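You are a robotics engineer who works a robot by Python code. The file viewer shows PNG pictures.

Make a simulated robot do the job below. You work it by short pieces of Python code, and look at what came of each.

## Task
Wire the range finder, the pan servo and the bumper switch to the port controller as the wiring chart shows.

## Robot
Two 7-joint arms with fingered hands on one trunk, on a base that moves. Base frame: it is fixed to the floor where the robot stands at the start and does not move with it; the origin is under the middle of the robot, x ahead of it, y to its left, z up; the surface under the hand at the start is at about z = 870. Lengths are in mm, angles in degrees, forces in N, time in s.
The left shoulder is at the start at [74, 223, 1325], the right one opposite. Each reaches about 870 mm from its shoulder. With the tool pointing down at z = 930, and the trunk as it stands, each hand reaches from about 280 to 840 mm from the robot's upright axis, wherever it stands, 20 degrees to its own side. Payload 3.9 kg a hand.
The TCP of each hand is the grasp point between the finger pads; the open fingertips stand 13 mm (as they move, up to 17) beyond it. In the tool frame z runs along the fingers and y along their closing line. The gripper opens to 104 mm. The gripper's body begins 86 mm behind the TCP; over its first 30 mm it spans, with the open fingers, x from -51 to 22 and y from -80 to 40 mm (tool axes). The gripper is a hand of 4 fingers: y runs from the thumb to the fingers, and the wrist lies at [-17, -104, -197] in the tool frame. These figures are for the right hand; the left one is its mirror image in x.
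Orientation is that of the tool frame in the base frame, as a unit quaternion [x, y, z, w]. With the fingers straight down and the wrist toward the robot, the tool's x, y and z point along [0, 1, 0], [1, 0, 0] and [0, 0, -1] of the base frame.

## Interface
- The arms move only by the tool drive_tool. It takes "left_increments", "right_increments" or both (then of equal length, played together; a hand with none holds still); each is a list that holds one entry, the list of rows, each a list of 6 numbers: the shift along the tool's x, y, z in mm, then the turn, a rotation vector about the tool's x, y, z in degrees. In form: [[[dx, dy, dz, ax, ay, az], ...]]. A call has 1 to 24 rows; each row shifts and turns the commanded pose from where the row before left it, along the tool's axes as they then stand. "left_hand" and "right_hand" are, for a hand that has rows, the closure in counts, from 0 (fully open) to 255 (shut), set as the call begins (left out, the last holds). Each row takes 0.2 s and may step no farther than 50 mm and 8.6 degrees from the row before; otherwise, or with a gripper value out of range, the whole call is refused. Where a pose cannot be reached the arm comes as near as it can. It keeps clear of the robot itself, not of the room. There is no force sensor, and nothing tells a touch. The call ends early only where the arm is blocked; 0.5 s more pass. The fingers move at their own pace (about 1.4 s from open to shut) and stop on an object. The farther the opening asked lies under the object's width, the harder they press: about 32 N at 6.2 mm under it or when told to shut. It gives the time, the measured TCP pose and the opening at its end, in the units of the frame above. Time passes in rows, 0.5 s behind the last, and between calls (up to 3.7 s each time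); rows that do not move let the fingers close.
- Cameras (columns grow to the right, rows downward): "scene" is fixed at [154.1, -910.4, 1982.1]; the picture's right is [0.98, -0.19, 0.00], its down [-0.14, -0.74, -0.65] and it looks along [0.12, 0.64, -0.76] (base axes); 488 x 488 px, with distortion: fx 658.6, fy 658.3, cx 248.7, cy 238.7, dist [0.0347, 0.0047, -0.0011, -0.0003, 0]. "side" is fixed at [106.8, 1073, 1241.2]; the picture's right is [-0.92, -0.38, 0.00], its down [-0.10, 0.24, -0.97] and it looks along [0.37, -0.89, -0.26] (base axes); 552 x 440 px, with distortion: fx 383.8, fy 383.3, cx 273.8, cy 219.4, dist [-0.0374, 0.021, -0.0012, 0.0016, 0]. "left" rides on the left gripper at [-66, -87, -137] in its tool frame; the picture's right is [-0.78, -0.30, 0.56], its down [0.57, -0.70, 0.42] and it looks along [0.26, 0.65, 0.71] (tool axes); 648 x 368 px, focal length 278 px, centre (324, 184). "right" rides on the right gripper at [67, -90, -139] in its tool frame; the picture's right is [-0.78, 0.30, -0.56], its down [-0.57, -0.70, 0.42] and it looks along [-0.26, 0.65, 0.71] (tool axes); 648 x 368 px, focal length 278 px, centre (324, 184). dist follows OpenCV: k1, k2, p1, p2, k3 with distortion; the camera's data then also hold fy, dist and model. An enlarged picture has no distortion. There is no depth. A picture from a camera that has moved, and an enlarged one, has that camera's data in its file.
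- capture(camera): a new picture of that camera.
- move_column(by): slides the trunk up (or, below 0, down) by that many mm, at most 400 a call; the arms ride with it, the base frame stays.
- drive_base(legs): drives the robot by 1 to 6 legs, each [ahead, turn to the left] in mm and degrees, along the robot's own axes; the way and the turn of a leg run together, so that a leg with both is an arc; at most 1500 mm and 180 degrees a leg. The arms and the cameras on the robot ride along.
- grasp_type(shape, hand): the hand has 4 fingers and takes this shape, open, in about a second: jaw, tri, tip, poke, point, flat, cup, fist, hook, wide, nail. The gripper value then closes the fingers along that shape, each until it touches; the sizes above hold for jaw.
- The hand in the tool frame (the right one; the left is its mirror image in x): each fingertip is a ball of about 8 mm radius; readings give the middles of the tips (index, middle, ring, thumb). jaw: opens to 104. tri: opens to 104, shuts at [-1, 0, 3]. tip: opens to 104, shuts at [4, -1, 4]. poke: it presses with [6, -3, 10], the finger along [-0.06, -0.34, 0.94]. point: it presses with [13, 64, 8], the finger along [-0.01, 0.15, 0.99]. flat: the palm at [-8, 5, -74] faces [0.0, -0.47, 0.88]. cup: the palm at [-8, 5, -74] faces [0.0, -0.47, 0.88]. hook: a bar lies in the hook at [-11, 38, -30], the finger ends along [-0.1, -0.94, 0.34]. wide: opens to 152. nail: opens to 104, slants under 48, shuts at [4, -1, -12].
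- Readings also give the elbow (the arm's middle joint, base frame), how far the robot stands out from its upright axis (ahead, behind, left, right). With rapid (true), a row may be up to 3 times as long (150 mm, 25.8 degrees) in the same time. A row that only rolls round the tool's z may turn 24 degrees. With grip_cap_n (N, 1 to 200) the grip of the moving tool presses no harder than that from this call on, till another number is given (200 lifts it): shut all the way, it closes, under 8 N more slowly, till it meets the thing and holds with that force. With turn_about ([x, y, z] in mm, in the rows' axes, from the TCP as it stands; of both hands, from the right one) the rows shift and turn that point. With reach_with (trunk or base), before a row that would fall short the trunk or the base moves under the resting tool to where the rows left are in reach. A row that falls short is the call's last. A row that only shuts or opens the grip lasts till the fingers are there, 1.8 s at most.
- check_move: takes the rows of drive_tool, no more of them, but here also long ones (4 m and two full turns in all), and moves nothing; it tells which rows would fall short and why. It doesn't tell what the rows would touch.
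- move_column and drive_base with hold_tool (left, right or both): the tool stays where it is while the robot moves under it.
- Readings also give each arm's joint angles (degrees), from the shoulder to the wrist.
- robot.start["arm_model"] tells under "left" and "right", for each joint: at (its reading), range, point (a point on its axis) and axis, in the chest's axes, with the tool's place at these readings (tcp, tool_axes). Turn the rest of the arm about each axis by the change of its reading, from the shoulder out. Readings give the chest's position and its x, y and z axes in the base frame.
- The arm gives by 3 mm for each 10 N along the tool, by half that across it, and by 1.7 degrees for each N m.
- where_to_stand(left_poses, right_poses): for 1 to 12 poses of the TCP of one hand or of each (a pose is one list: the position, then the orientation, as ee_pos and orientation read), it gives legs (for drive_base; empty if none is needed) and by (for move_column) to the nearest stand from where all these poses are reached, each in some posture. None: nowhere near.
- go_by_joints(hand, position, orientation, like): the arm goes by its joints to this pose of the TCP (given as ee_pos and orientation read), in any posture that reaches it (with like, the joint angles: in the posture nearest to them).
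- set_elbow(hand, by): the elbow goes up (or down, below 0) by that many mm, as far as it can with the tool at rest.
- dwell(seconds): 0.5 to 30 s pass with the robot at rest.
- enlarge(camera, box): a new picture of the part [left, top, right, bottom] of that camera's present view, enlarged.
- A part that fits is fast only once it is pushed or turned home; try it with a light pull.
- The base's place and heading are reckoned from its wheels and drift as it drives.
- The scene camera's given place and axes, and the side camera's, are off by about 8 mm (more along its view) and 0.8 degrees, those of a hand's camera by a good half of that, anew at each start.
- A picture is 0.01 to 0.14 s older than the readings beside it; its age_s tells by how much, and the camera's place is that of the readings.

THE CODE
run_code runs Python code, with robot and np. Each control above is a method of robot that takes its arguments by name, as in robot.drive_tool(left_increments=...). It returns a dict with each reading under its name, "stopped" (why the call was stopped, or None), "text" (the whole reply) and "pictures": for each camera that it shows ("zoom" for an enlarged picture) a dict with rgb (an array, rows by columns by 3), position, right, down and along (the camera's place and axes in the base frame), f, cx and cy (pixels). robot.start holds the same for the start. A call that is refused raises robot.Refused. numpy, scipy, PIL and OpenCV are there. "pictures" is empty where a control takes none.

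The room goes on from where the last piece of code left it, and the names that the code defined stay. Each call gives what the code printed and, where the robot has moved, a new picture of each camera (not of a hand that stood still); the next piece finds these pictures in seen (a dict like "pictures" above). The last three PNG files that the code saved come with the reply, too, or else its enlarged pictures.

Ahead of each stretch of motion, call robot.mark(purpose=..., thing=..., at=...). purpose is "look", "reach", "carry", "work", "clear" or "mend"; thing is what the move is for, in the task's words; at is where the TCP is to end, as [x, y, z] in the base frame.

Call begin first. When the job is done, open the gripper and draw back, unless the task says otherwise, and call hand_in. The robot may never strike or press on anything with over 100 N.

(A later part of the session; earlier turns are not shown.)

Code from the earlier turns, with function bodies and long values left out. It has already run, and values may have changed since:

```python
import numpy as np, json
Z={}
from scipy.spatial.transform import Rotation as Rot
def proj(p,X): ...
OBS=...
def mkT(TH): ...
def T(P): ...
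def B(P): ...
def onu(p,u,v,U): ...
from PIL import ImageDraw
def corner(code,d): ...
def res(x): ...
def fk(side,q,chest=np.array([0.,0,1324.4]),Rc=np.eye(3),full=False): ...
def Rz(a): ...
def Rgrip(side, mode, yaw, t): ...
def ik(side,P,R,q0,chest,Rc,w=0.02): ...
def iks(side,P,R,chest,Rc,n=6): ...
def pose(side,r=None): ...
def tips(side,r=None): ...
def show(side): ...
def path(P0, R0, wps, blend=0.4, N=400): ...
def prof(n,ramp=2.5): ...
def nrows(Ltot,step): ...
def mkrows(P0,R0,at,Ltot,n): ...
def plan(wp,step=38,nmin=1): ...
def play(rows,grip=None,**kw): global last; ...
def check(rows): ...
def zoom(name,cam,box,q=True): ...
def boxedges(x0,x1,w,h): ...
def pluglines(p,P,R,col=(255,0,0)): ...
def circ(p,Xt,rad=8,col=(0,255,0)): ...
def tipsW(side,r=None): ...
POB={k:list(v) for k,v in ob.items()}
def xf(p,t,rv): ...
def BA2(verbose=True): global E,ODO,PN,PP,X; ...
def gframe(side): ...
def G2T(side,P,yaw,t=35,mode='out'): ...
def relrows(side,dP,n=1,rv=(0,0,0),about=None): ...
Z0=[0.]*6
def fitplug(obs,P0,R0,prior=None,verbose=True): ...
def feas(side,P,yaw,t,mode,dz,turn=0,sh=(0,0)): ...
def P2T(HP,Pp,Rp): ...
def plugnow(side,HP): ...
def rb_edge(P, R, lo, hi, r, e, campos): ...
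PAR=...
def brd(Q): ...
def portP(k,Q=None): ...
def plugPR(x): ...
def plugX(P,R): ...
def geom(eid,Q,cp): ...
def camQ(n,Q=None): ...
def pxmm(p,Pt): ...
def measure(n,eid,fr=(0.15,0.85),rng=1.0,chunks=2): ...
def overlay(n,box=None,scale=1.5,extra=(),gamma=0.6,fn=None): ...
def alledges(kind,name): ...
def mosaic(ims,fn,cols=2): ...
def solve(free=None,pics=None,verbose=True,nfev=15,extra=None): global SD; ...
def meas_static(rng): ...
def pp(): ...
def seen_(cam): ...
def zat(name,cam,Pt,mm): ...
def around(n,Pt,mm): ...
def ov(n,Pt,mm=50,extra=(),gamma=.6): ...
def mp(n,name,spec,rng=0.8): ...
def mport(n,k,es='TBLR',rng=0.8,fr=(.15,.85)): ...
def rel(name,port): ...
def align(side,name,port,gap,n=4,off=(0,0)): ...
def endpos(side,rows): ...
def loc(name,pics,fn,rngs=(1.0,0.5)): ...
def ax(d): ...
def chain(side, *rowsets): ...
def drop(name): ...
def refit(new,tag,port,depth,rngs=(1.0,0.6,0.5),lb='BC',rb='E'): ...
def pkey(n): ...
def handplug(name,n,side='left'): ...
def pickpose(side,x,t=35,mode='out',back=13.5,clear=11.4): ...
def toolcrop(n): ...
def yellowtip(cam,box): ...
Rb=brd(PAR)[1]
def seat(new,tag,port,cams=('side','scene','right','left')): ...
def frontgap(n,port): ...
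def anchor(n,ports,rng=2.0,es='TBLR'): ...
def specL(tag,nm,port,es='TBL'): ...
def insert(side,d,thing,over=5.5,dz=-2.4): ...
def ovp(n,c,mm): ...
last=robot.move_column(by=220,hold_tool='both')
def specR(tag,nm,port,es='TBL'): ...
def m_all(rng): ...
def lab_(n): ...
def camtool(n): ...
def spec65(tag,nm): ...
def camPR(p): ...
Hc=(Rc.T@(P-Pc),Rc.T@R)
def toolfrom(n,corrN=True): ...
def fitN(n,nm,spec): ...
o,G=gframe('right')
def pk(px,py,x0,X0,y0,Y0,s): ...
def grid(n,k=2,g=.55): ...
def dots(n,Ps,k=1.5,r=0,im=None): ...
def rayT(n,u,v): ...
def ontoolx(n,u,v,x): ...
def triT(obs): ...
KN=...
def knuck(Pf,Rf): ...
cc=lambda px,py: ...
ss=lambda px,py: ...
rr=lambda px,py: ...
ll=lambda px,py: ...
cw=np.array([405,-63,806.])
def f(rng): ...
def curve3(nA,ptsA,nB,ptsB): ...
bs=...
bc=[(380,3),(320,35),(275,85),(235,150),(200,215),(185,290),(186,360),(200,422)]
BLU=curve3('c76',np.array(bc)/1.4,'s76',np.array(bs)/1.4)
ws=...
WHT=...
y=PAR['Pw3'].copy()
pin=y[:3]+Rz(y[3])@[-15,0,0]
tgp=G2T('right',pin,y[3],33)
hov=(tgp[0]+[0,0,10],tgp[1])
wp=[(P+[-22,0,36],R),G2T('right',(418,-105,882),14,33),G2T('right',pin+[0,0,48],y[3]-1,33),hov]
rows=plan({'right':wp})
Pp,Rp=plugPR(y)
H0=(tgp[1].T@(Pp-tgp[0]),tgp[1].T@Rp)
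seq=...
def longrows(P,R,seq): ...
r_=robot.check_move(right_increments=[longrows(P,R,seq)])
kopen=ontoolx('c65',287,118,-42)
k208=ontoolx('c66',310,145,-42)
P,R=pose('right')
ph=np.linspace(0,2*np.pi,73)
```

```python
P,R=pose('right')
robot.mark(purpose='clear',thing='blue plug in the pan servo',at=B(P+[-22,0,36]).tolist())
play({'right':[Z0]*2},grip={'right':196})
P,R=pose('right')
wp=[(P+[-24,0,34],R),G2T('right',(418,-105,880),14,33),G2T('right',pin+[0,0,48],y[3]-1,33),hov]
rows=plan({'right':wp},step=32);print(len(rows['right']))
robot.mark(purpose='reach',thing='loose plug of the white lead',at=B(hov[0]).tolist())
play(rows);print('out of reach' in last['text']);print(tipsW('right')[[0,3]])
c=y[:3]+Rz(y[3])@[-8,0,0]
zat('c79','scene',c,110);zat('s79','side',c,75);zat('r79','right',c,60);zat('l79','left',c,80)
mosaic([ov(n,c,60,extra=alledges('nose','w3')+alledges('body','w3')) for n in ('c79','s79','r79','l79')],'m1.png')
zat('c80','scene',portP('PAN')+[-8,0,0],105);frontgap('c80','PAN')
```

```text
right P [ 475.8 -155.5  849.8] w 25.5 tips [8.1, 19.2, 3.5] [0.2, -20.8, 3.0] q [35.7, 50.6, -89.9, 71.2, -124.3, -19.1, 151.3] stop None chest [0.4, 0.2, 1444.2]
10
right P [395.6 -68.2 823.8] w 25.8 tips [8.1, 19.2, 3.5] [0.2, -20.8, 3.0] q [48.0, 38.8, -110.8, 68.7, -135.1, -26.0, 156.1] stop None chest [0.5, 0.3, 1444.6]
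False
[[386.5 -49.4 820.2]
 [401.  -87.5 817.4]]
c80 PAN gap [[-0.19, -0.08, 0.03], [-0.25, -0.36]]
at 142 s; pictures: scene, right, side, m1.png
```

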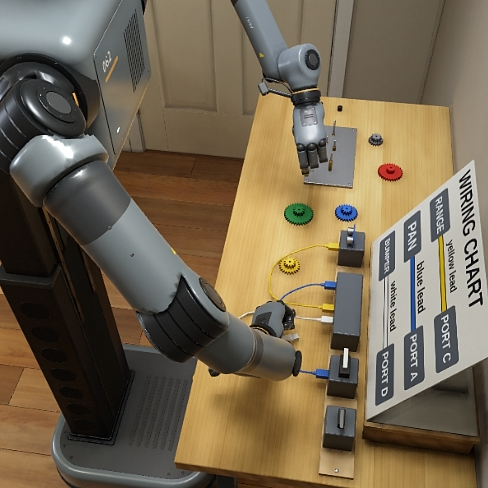

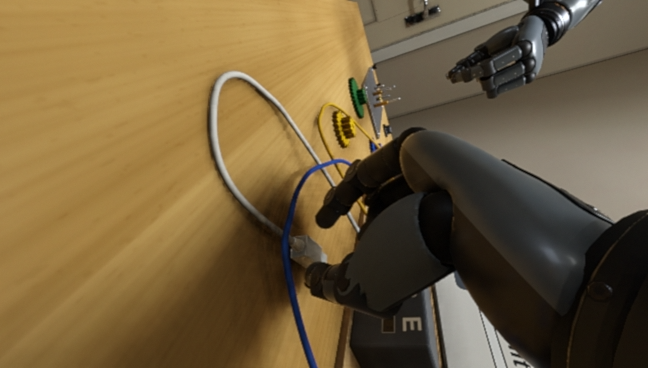

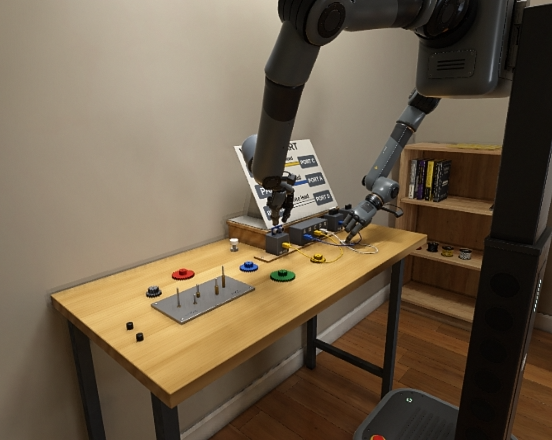

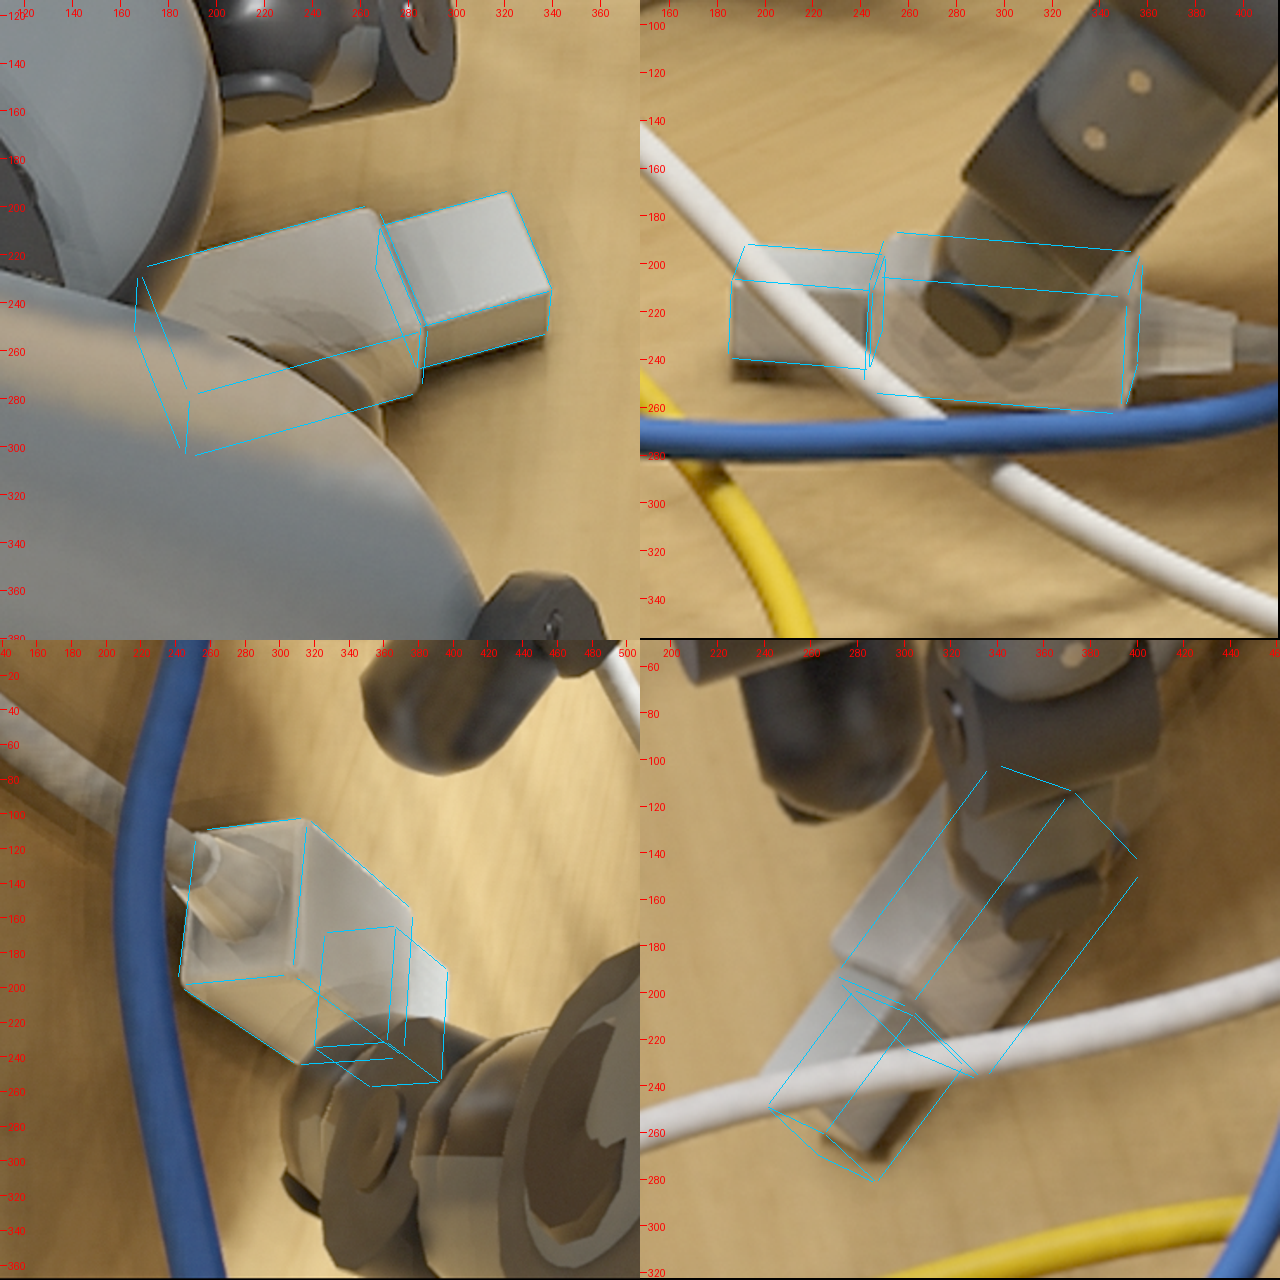

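```python
print('N79',fitN('r79','w3','bLT bFT:.5,.95 bRB:.05,.8 bKB:.05,.4 bKL:.1,.9 nFT:.6,.9'))
P,R=pose('right');Pt,Rt=toolfrom('r79');Pp,Rp=plugPR(y);print('reading',P,'true',Pt,'pinch',Pt+Rt@o,'rel',(Pt+Rt@o-Pp)@Rp,'tips rel plug',(Pt+tips('right')[[0,3]]@Rt.T-Pp)@Rp)
print('rot err',Rot.from_matrix(tgp[1]@Rt.T).as_rotvec(degrees=True),Rot.from_matrix(tgp[1]@R.T).as_rotvec(degrees=True))
dP=pin-(Pt+Rt@o);print(dP,Rp.T@dP)
```

```text
N79 [-0.1 -0.1  0.1  0.   0.   0. ]
reading [395.6 -68.2 823.8] true [395.3 -64.7 825.2] pinch [393.7 -65.7 820.5] rel [-16.1   2.8  14.6] tips rel plug [[-14.2  23.8  15.7]
 [-17.7 -16.7  12.9]]
rot err [-0.1  0.1  0. ] [0.  0.1 0.1]
[ 2.2 -2.  -9.5] [ 1.1 -2.8 -9.5]
at 142 s; pictures: none, as the robot has not moved
```

```python
print('cam in tool now',R.T@(camPR(Z['r79'])[0]-P),' at 65',-Hc[1].T@Hc[0])
print('N l79',fitN('l79','w3','bRT:.5,.95 nRT bFR nFB bLB:.5,.8'))
tA=tipsW('right')[[0,3]];tB=(Pt+tips('right')@Rt.T)[[0,3]]
def dots2(n,A,B_,k=1.6):
    im=grid(n,k);d=ImageDraw.Draw(im);p=camQ(n)
    for Ps,col in ((A,'red'),(B_,'lime')):
        for Q_ in Ps:
            u,v=proj(p,B(Q_))[0]*k;rr_=8*pxmm(p,Q_)*k;d.ellipse([u-rr_,v-rr_,u+rr_,v+rr_],outline=col)
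    return im
mosaic([dots2(n,tA,tB) for n in ('r79','l79','s79','c79')],'m1.png')
```

```text
cam in tool now [  66.5  -87.1 -139.4]  at 65 [  67.3  -90.6 -139.3]
N l79 [-0.1  0.2 -0.2  0.   0.  -0. ]
at 142 s; pictures: none, as the robot has not moved
```

View m1.png

```text
The path m1.png is not an absolute path, it should start with `/`. Maybe you meant /m1.png?
```

```python
mosaic([dots2(n,tA,tB,1.2) for n in ('r79','l79','s79','c79')],'m3.png')
```

```text
at 142 s; pictures: m3.png
```

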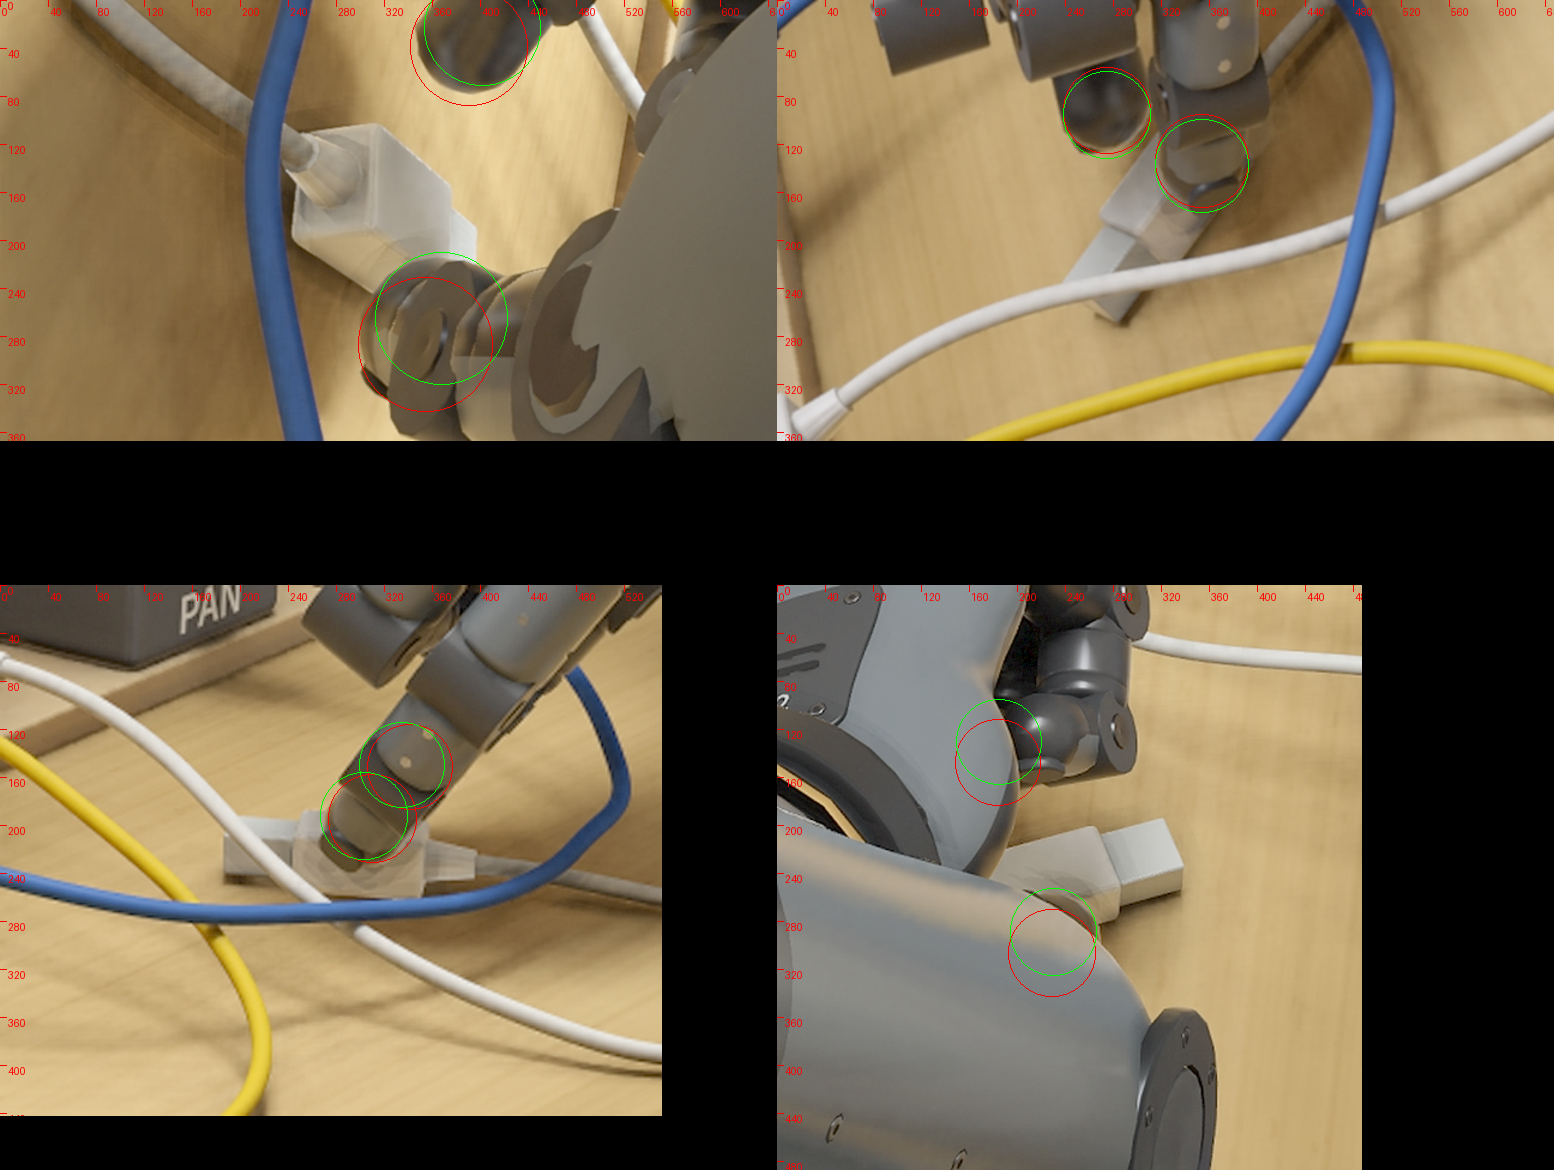

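```python
dPp=np.array([1.1,-2.3,-9.6])
robot.mark(purpose='reach',thing='loose plug of the white lead',at=B(tgp[0]).tolist())
rows=chain('right',[],(Rp@[1.1,-2.3,-3.0],1),(Rp@[0,0,-6.6],2))
play({'right':rows},grip={'right':207});print(tipsW('right')[[0,3]])
zat('c81','scene',c,110);zat('s81','side',c,75);zat('r81','right',c,60)
print('N81',fitN('r81','w3','bLT:.1,.6 bFT:.5,.95 bRB:.05,.5 bKB:.05,.4 bKL:.1,.9'))
Pt,Rt=toolfrom('r81');print('pinch rel',(Pt+Rt@o-Pp)@Rp,'tips rel plug',(Pt+tips('right')[[0,3]]@Rt.T-Pp)@Rp)
mosaic([ov(n,c,60,extra=alledges('nose','w3')+alledges('body','w3')) for n in ('c81','s81','r81')]+[ov('r66',PAR['Pb6'][:3]+Rz(-69.3)@[-8,0,0],60)],'m1.png')
```

```text
right P [398.8 -66.8 815.9] w 19.1 tips [8.4, 11.9, 2.4] [0.8, -13.6, 2.2] q [47.6, 37.1, -111.3, 65.8, -135.7, -27.3, 157.3] stop None chest [0.1, 0.3, 1444.6]
[[390.4 -55.4 811.7]
 [401.9 -79.4 811.2]]
N81 [ 0.5  0.6  0.9  0.  -0.   0. ]
pinch rel [-13.    1.1   5.2] tips rel plug [[-13.7  15.2   5.7]
 [-13.8 -11.4   5.2]]
at 143 s; pictures: scene, right, side, m1.png
```

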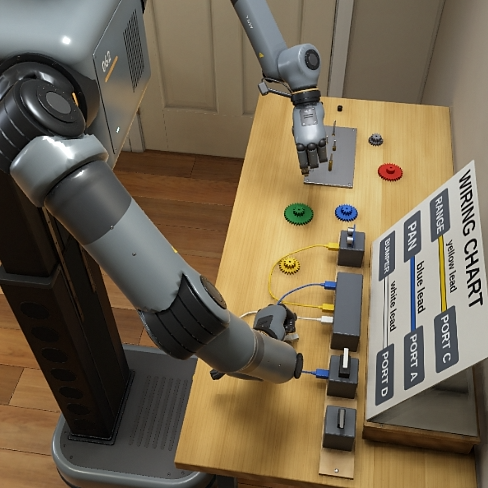

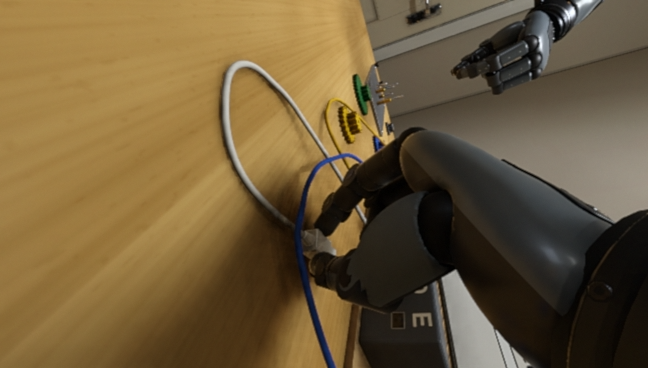

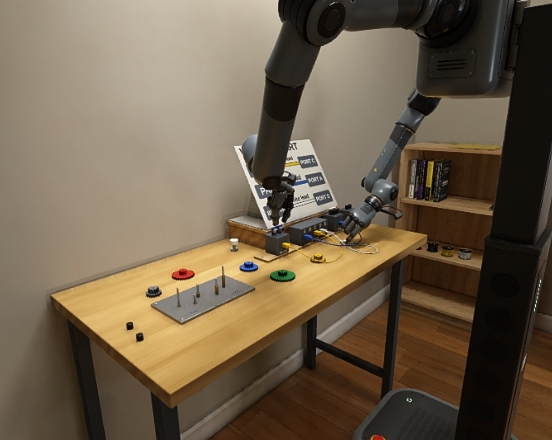

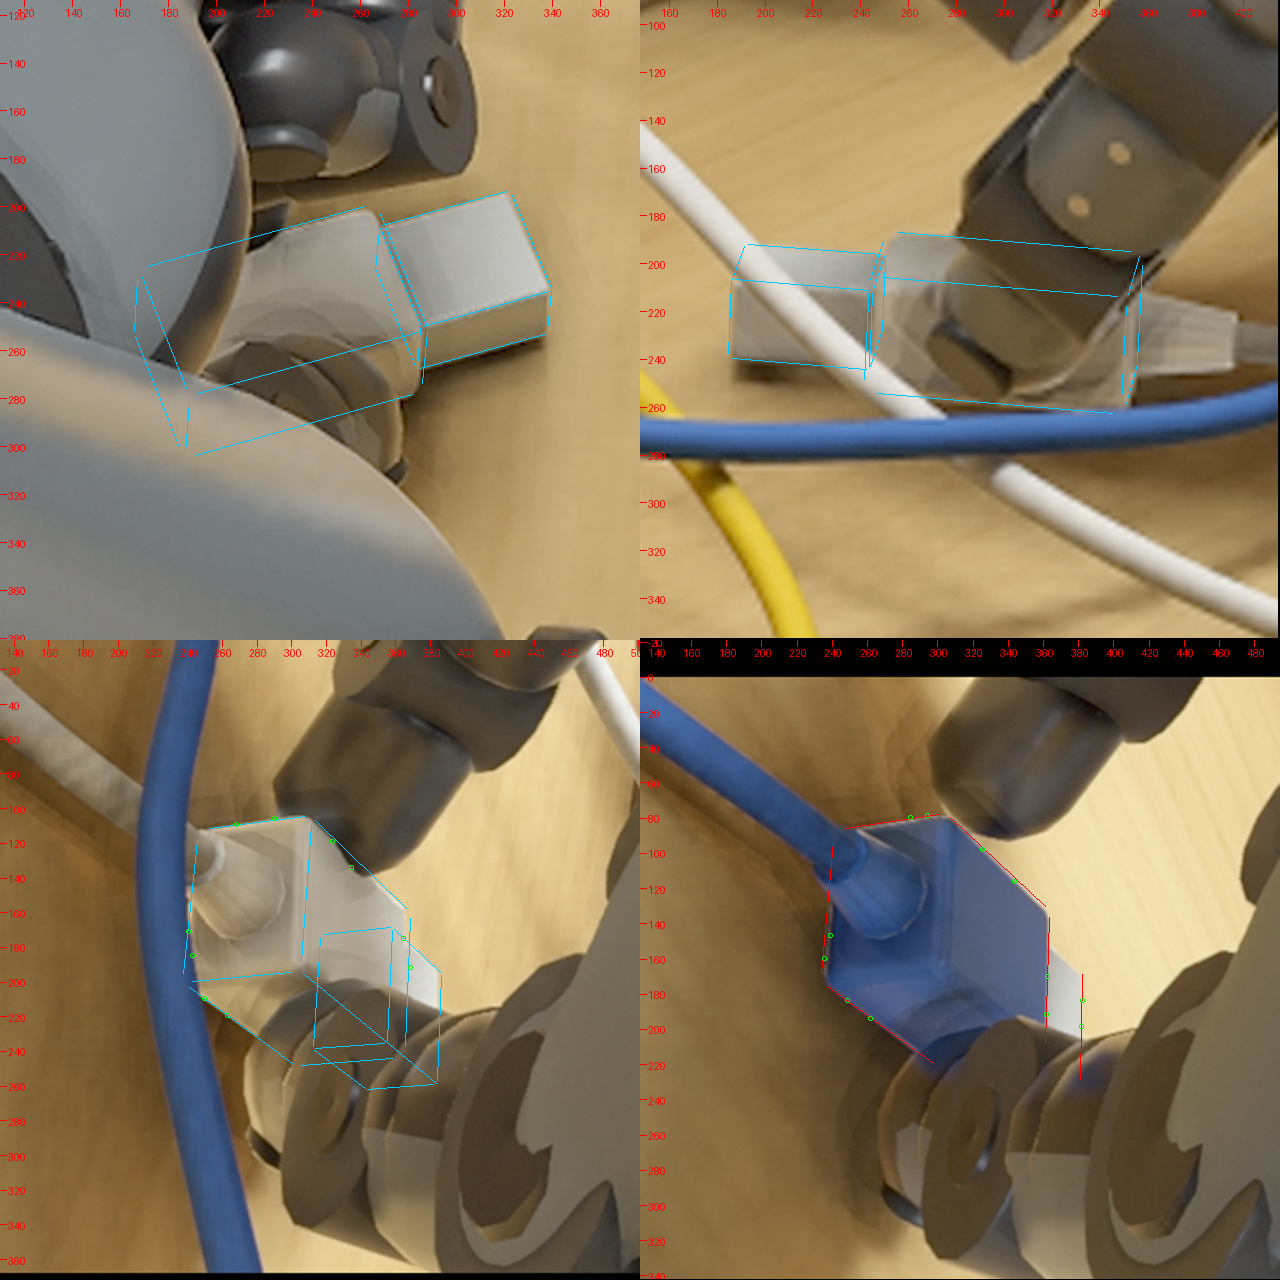

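```python
play({'right':[Z0]*2},grip={'right':255},grip_cap_n=22);print(tipsW('right')[[0,3]])
zat('c82','scene',c,110);zat('s82','side',c,75);zat('r82','right',c,60)
mosaic([ov(n,c,60,extra=alledges('nose','w3')+alledges('body','w3')) for n in ('c82','s82','r82')],'m1.png')
```

```text
right P [398.8 -67.2 815.7] w 16.6 tips [8.4, 11.9, 2.4] [-0.5, -13.2, 0.9] q [47.6, 37.1, -111.3, 65.8, -135.7, -27.3, 157.3] stop None chest [0.2, 0.3, 1444.6]
[[390.4 -55.7 811.5]
 [402.3 -79.6 812.8]]
at 144 s; pictures: scene, side, m1.png
```

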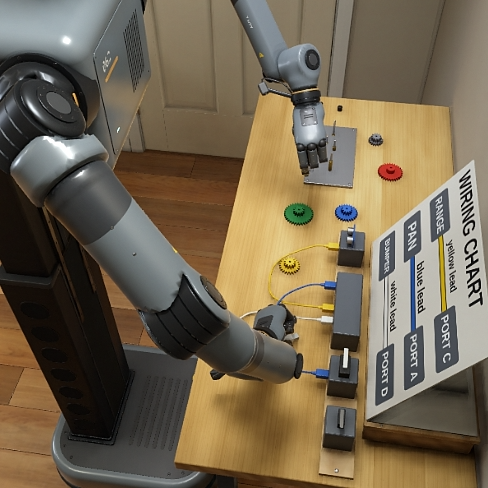

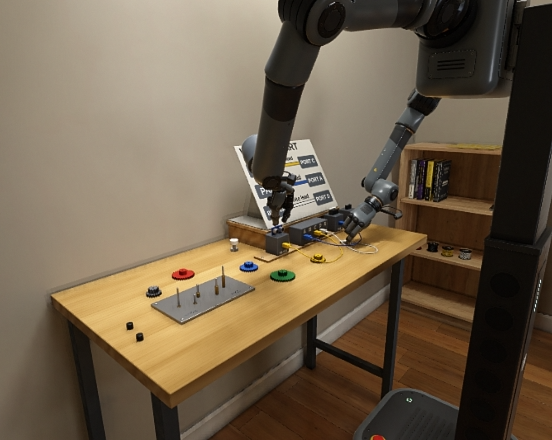

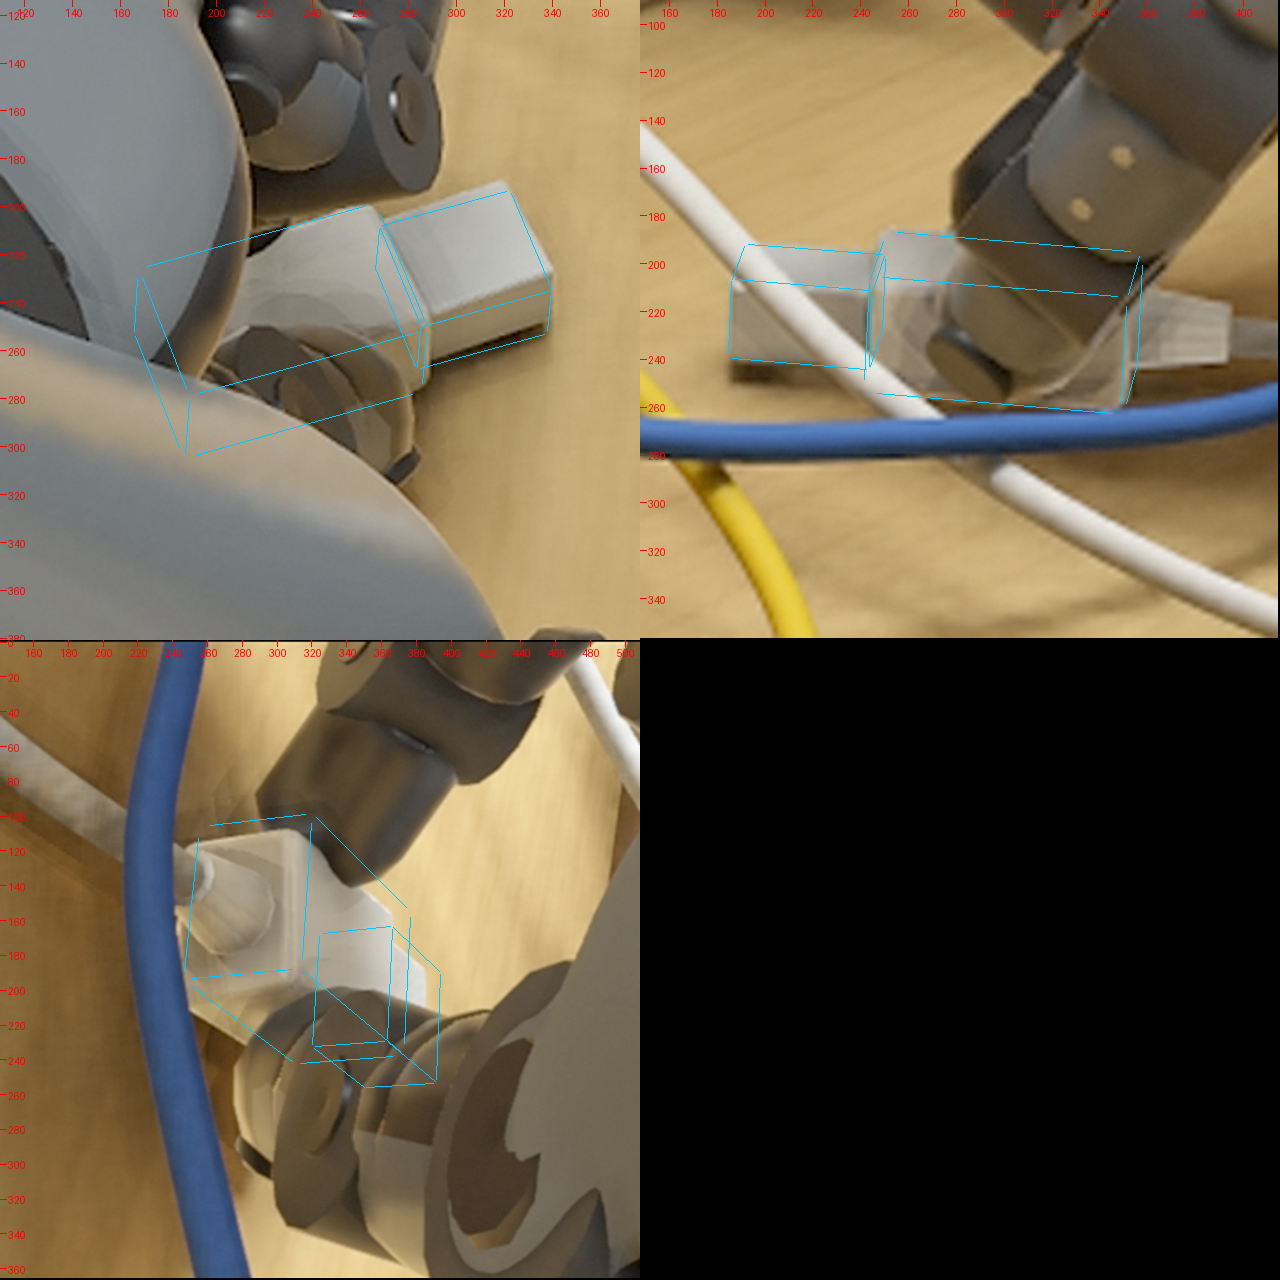

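```python
y2=y.copy();y2[3]+=2.5;y2[1]+=0.3
P,R=pose('right');Pp,Rp=plugPR(y2);Pm=(P+toolfrom('r81')[0])/2;HR=(R.T@(Pp-Pm),R.T@Rp)
goal=P2T(HR,portP('BUMP')+ax(-PAR['pd'][0]-14)+[0,0,1],Rb)
wp=[(P+[5,0,22],R),P2T(HR,np.array([426,-78,862.]),Rz(23)),P2T(HR,np.array([432,-140,893.]),Rz(14)),P2T(HR,np.array([438,-222,878.]),Rz(4)),P2T(HR,np.array([448,-257,848.]),Rb),goal]
rows=plan({'right':wp},step=24);check(rows)
robot.mark(purpose='carry',thing='white lead to the bumper switch',at=B(goal[0]).tolist())
play(rows);print('out of reach' in last['text'])
PAR['Pq1']=plugX(*plugnow('right',HR));c=PAR['Pq1'][:3]+[8,0,0]
zat('s83','side',c,75);zat('c83','scene',c,110);zat('r83','right',c-[18,0,0],50);zat('l83','left',c,80)
mosaic([ov(n,c,60,extra=alledges('nose','q1')+alledges('body','q1')+alledges('port','BUMP')) for n in ('s83','c83','r83','l83')],'m1.png')
cw=np.array([410,-110,820.]);zat('c84','scene',cw,330);zat('s84','side',cw,260)
mosaic([grid(n,1.4) for n in ('c84','s84')],'m2.png')
```

```text
14 rows: every row is in reach
right fingertips at the last pose, as now bent (base frame): [[339.0, -381.0, 846.0], [312.0, -392.0, 904.0], [319.0, -404.0, 919.0], [330.0, -406.0, 847.0]]
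right P [ 449.  -261.6  850.4] w 16.6 tips [8.4, 11.9, 2.4] [0.9, -13.5, 1.5] q [40.5, 59.4, -104.3, 70.5, -120.3, -31.8, 153.8] stop None chest [0.4, 0.2, 1444.6]
False
at 148 s; pictures: scene, right, side, m1.png, m2.png
```

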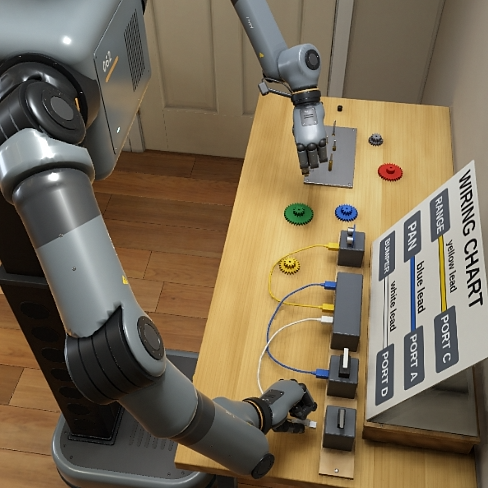

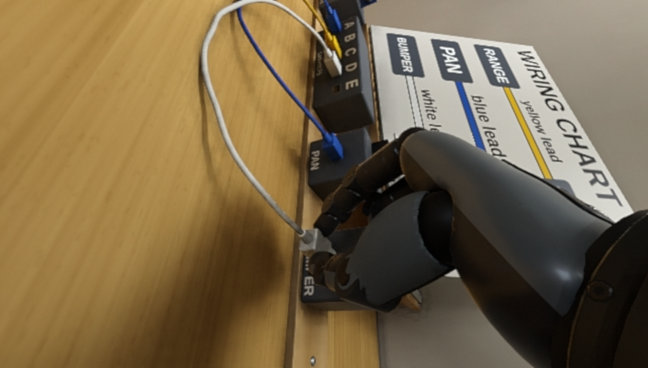

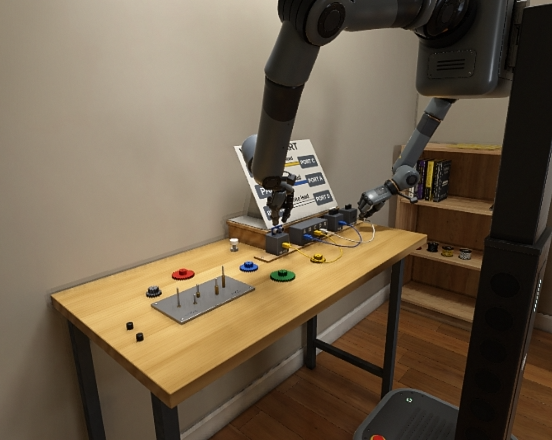

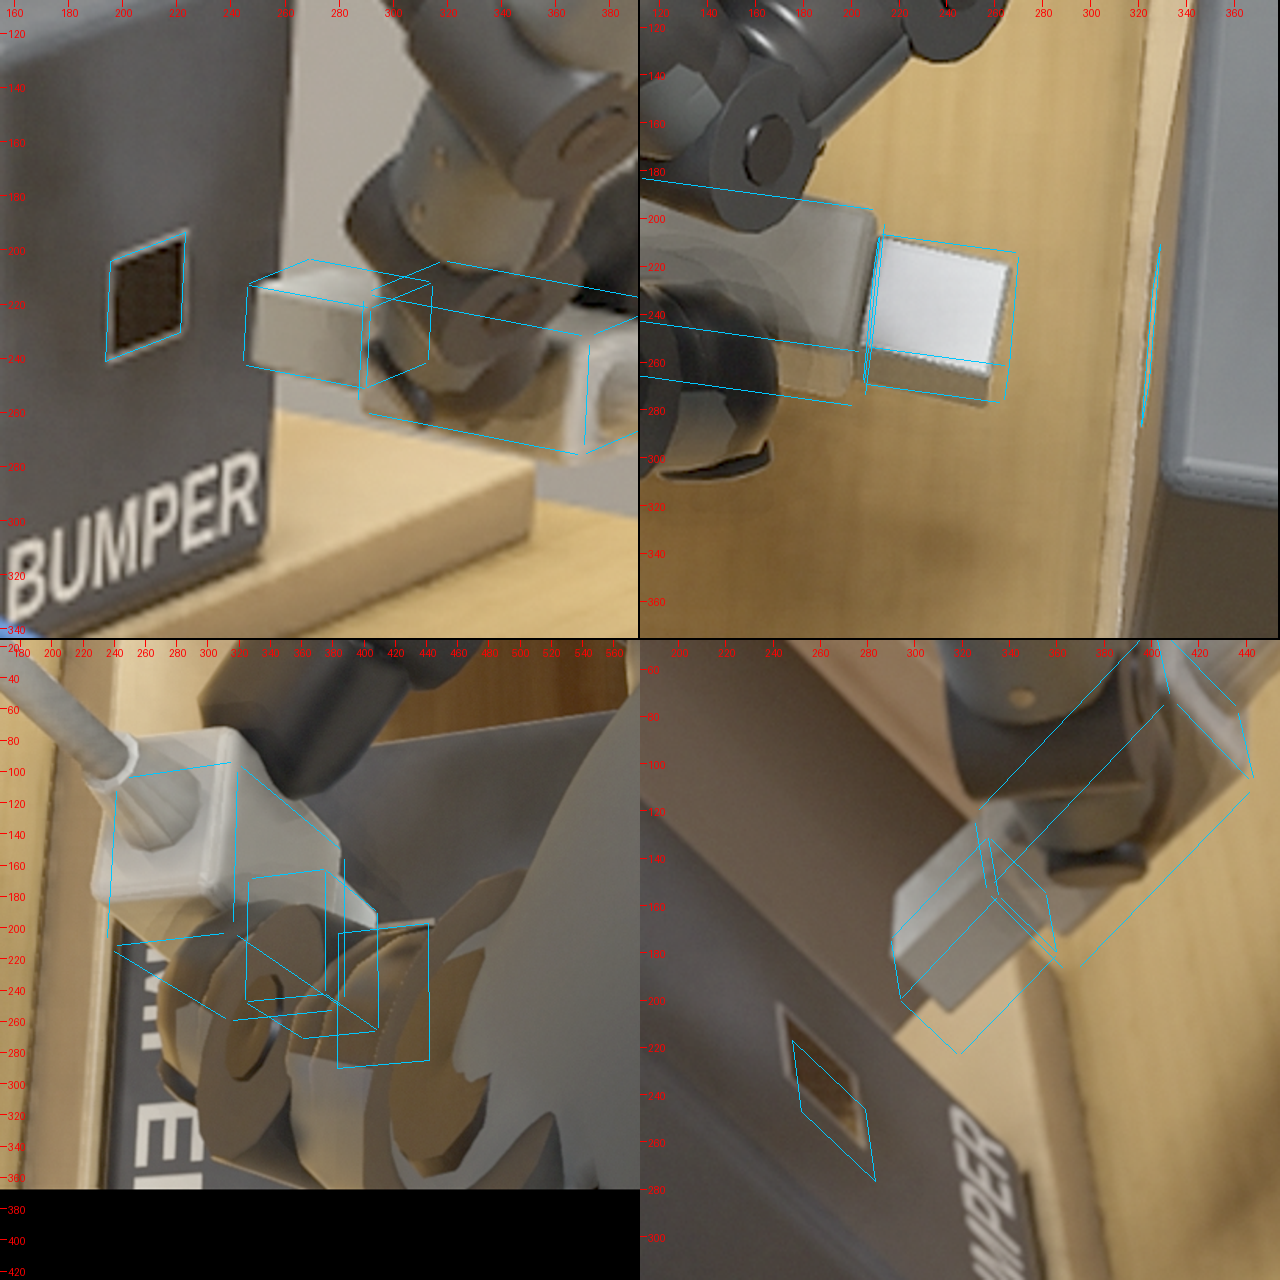

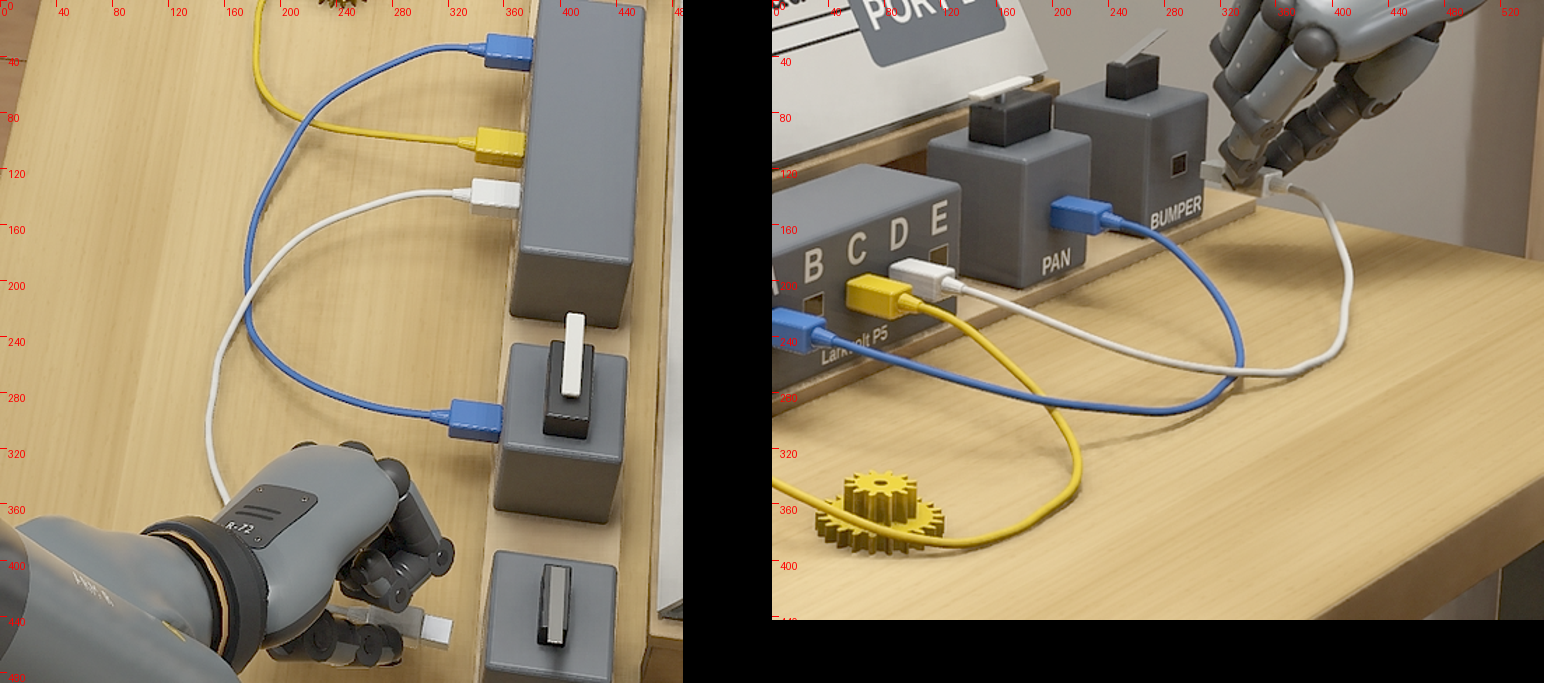

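```python
cc=lambda px,py:pk(px,py,120,663,120,27,2.395)
ss=lambda px,py:pk(px,py,160,14,120,33,2.71)
ll=lambda px,py:pk(px,py,200,679,60,670,2.366)
rr=lambda px,py:pk(px,py,180,21,20,646,1.565)
OBS.setdefault('BUMP',[]).append(('l83',*ll(822,1077)))
PAR[('N',pkey('l83'))]=np.zeros(6);solve([('N',pkey('l83'))],pics={'l83'},verbose=False);OBS['BUMP'].pop()
anchor('l83',['BUMP'],1.5,'TBLR');print(PAR[('N',pkey('l83'))])
POB['q1']=[('c83','nRLT',*cc(879,236)),('c83','nFLT',*cc(1011,264)),('c83','nFRT',*cc(993,371)),('c83','nFRB',*cc(986,408)),('c83','nRRT',*cc(861,345)),
('s83','nFLT',*ss(256,292)),('s83','nFLB',*ss(250,368)),('s83','bRLB',*ss(566,467)),
('l83','nFLB',*ll(948,1013)),('l83','nFLT',*ll(891,957)),('l83','nFRT',*ll(896,895)),
('r83','bRLT',*rr(233,726)),('r83','bRRB',*rr(90,892)),('r83','bFLT',*rr(341,850))]
solve(['Pq1'],pics={'c83','s83','r83','l83'});del POB['q1'];print(PAR['Pq1'])
loc('q1',['s83','c83','r83','l83'],specR('83','q1','BUMP','TBL'),(1.0,0.6,0.5));print(PAR['Pq1']);d,a=rel('q1','BUMP')
mosaic([ov(n,c,60,extra=alledges('nose','q1')+alledges('body','q1')+alledges('port','BUMP')) for n in ('s83','c83','r83','l83')],'m1.png')
P,R=pose('right');Pp,Rp=plugPR(PAR['Pq1']);print((tipsW('right')[[0,3]]-Pp)@Rp)
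HR=(R.T@(Pp-P),R.T@Rp);knuck(*P2T(HR,portP('BUMP'),Rb))
```

```text
[ 0.4  0.2 -0.7  0.2 -0.   0.1]
med res 0.54 n 36 outliers []
[ 459.5 -261.6  840.    -7.1   -0.5    2. ]
med res 0.46 n 56 outliers [(('c83', ('nose', 'q1', 'LT')), [3.1, 2.6])]
sd [0.06, 0.05, 0.05, 0.29, 0.19, 0.45]
[ 459.8 -261.8  839.9   -6.1   -0.6    3.2]
tip-port [-14.02, -2.3, 0.1] ypr [-5.69, -0.63, 3.2]
[[-14.   13.1   5.6]
 [-13.1 -13.3   7.3]]
ringPIP front [ 499.6 -248.7  899.2] low [ 486.6 -249.7  890.5] lowest past the face 898.4
ringDIP front [ 487.3 -273.2  902.2] low [ 474.3 -274.2  893.5] lowest past the face None
ringMCP front [ 475.  -239.2  938.3] low [ 467.7 -241.7  933.2] lowest past the face None
midPIP front [ 485.5 -234.9  882.5] low [ 472.5 -235.8  873.8] lowest past the face None
at 148 s; pictures: m1.png
```

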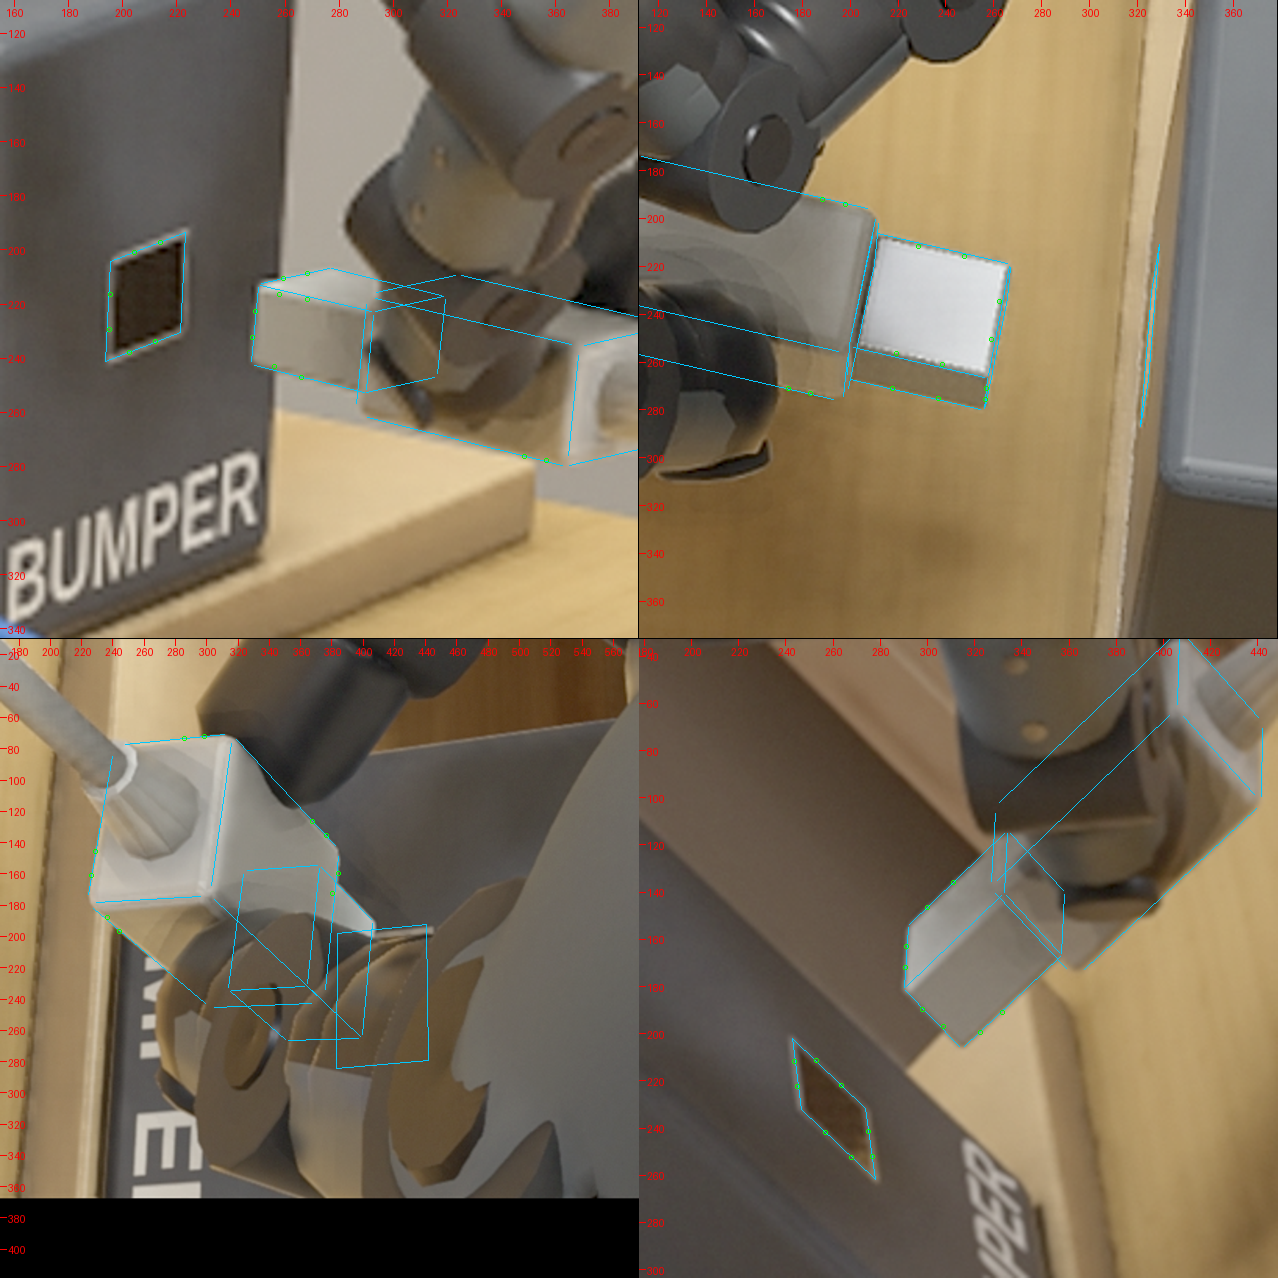

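```python
rows,pred=align('right','q1','BUMP',2.5,n=4)
Pf,Rf=P2T(HR,portP('BUMP'),Rb);check({'right':list(rows)+[(Rf.T@ax(23)).tolist()+[0,0,0]]})
robot.mark(purpose='carry',thing='white lead to the bumper switch',at=B(Pf-ax(15.3)).tolist())
play({'right':rows});print('out of reach' in last['text'])
PAR['Pq2']=np.array(pred);c=PAR['Pq2'][:3]+[6,0,0]
zat('s85','side',c,75);zat('c85','scene',c,110);zat('r85','right',c-[18,0,0],50);zat('l85','left',c,80)
mosaic([ov(n,c,50,extra=alledges('nose','q2')+alledges('body','q2')+alledges('port','BUMP')) for n in ('s85','c85','r85','l85')],'m1.png')
```

```text
5 rows: every row is in reach
right fingertips at the last pose, as now bent (base frame): [[371.0, -392.0, 846.0], [347.0, -402.0, 905.0], [355.0, -413.0, 920.0], [362.0, -417.0, 847.0]]
right P [ 458.9 -261.2  851.2] w 16.6 tips [8.4, 11.9, 2.4] [0.9, -13.5, 1.5] q [45.9, 57.7, -108.9, 68.9, -125.9, -30.5, 158.9] stop None chest [0.5, 0.2, 1444.6]
False
at 149 s; pictures: scene, right, side, m1.png
```

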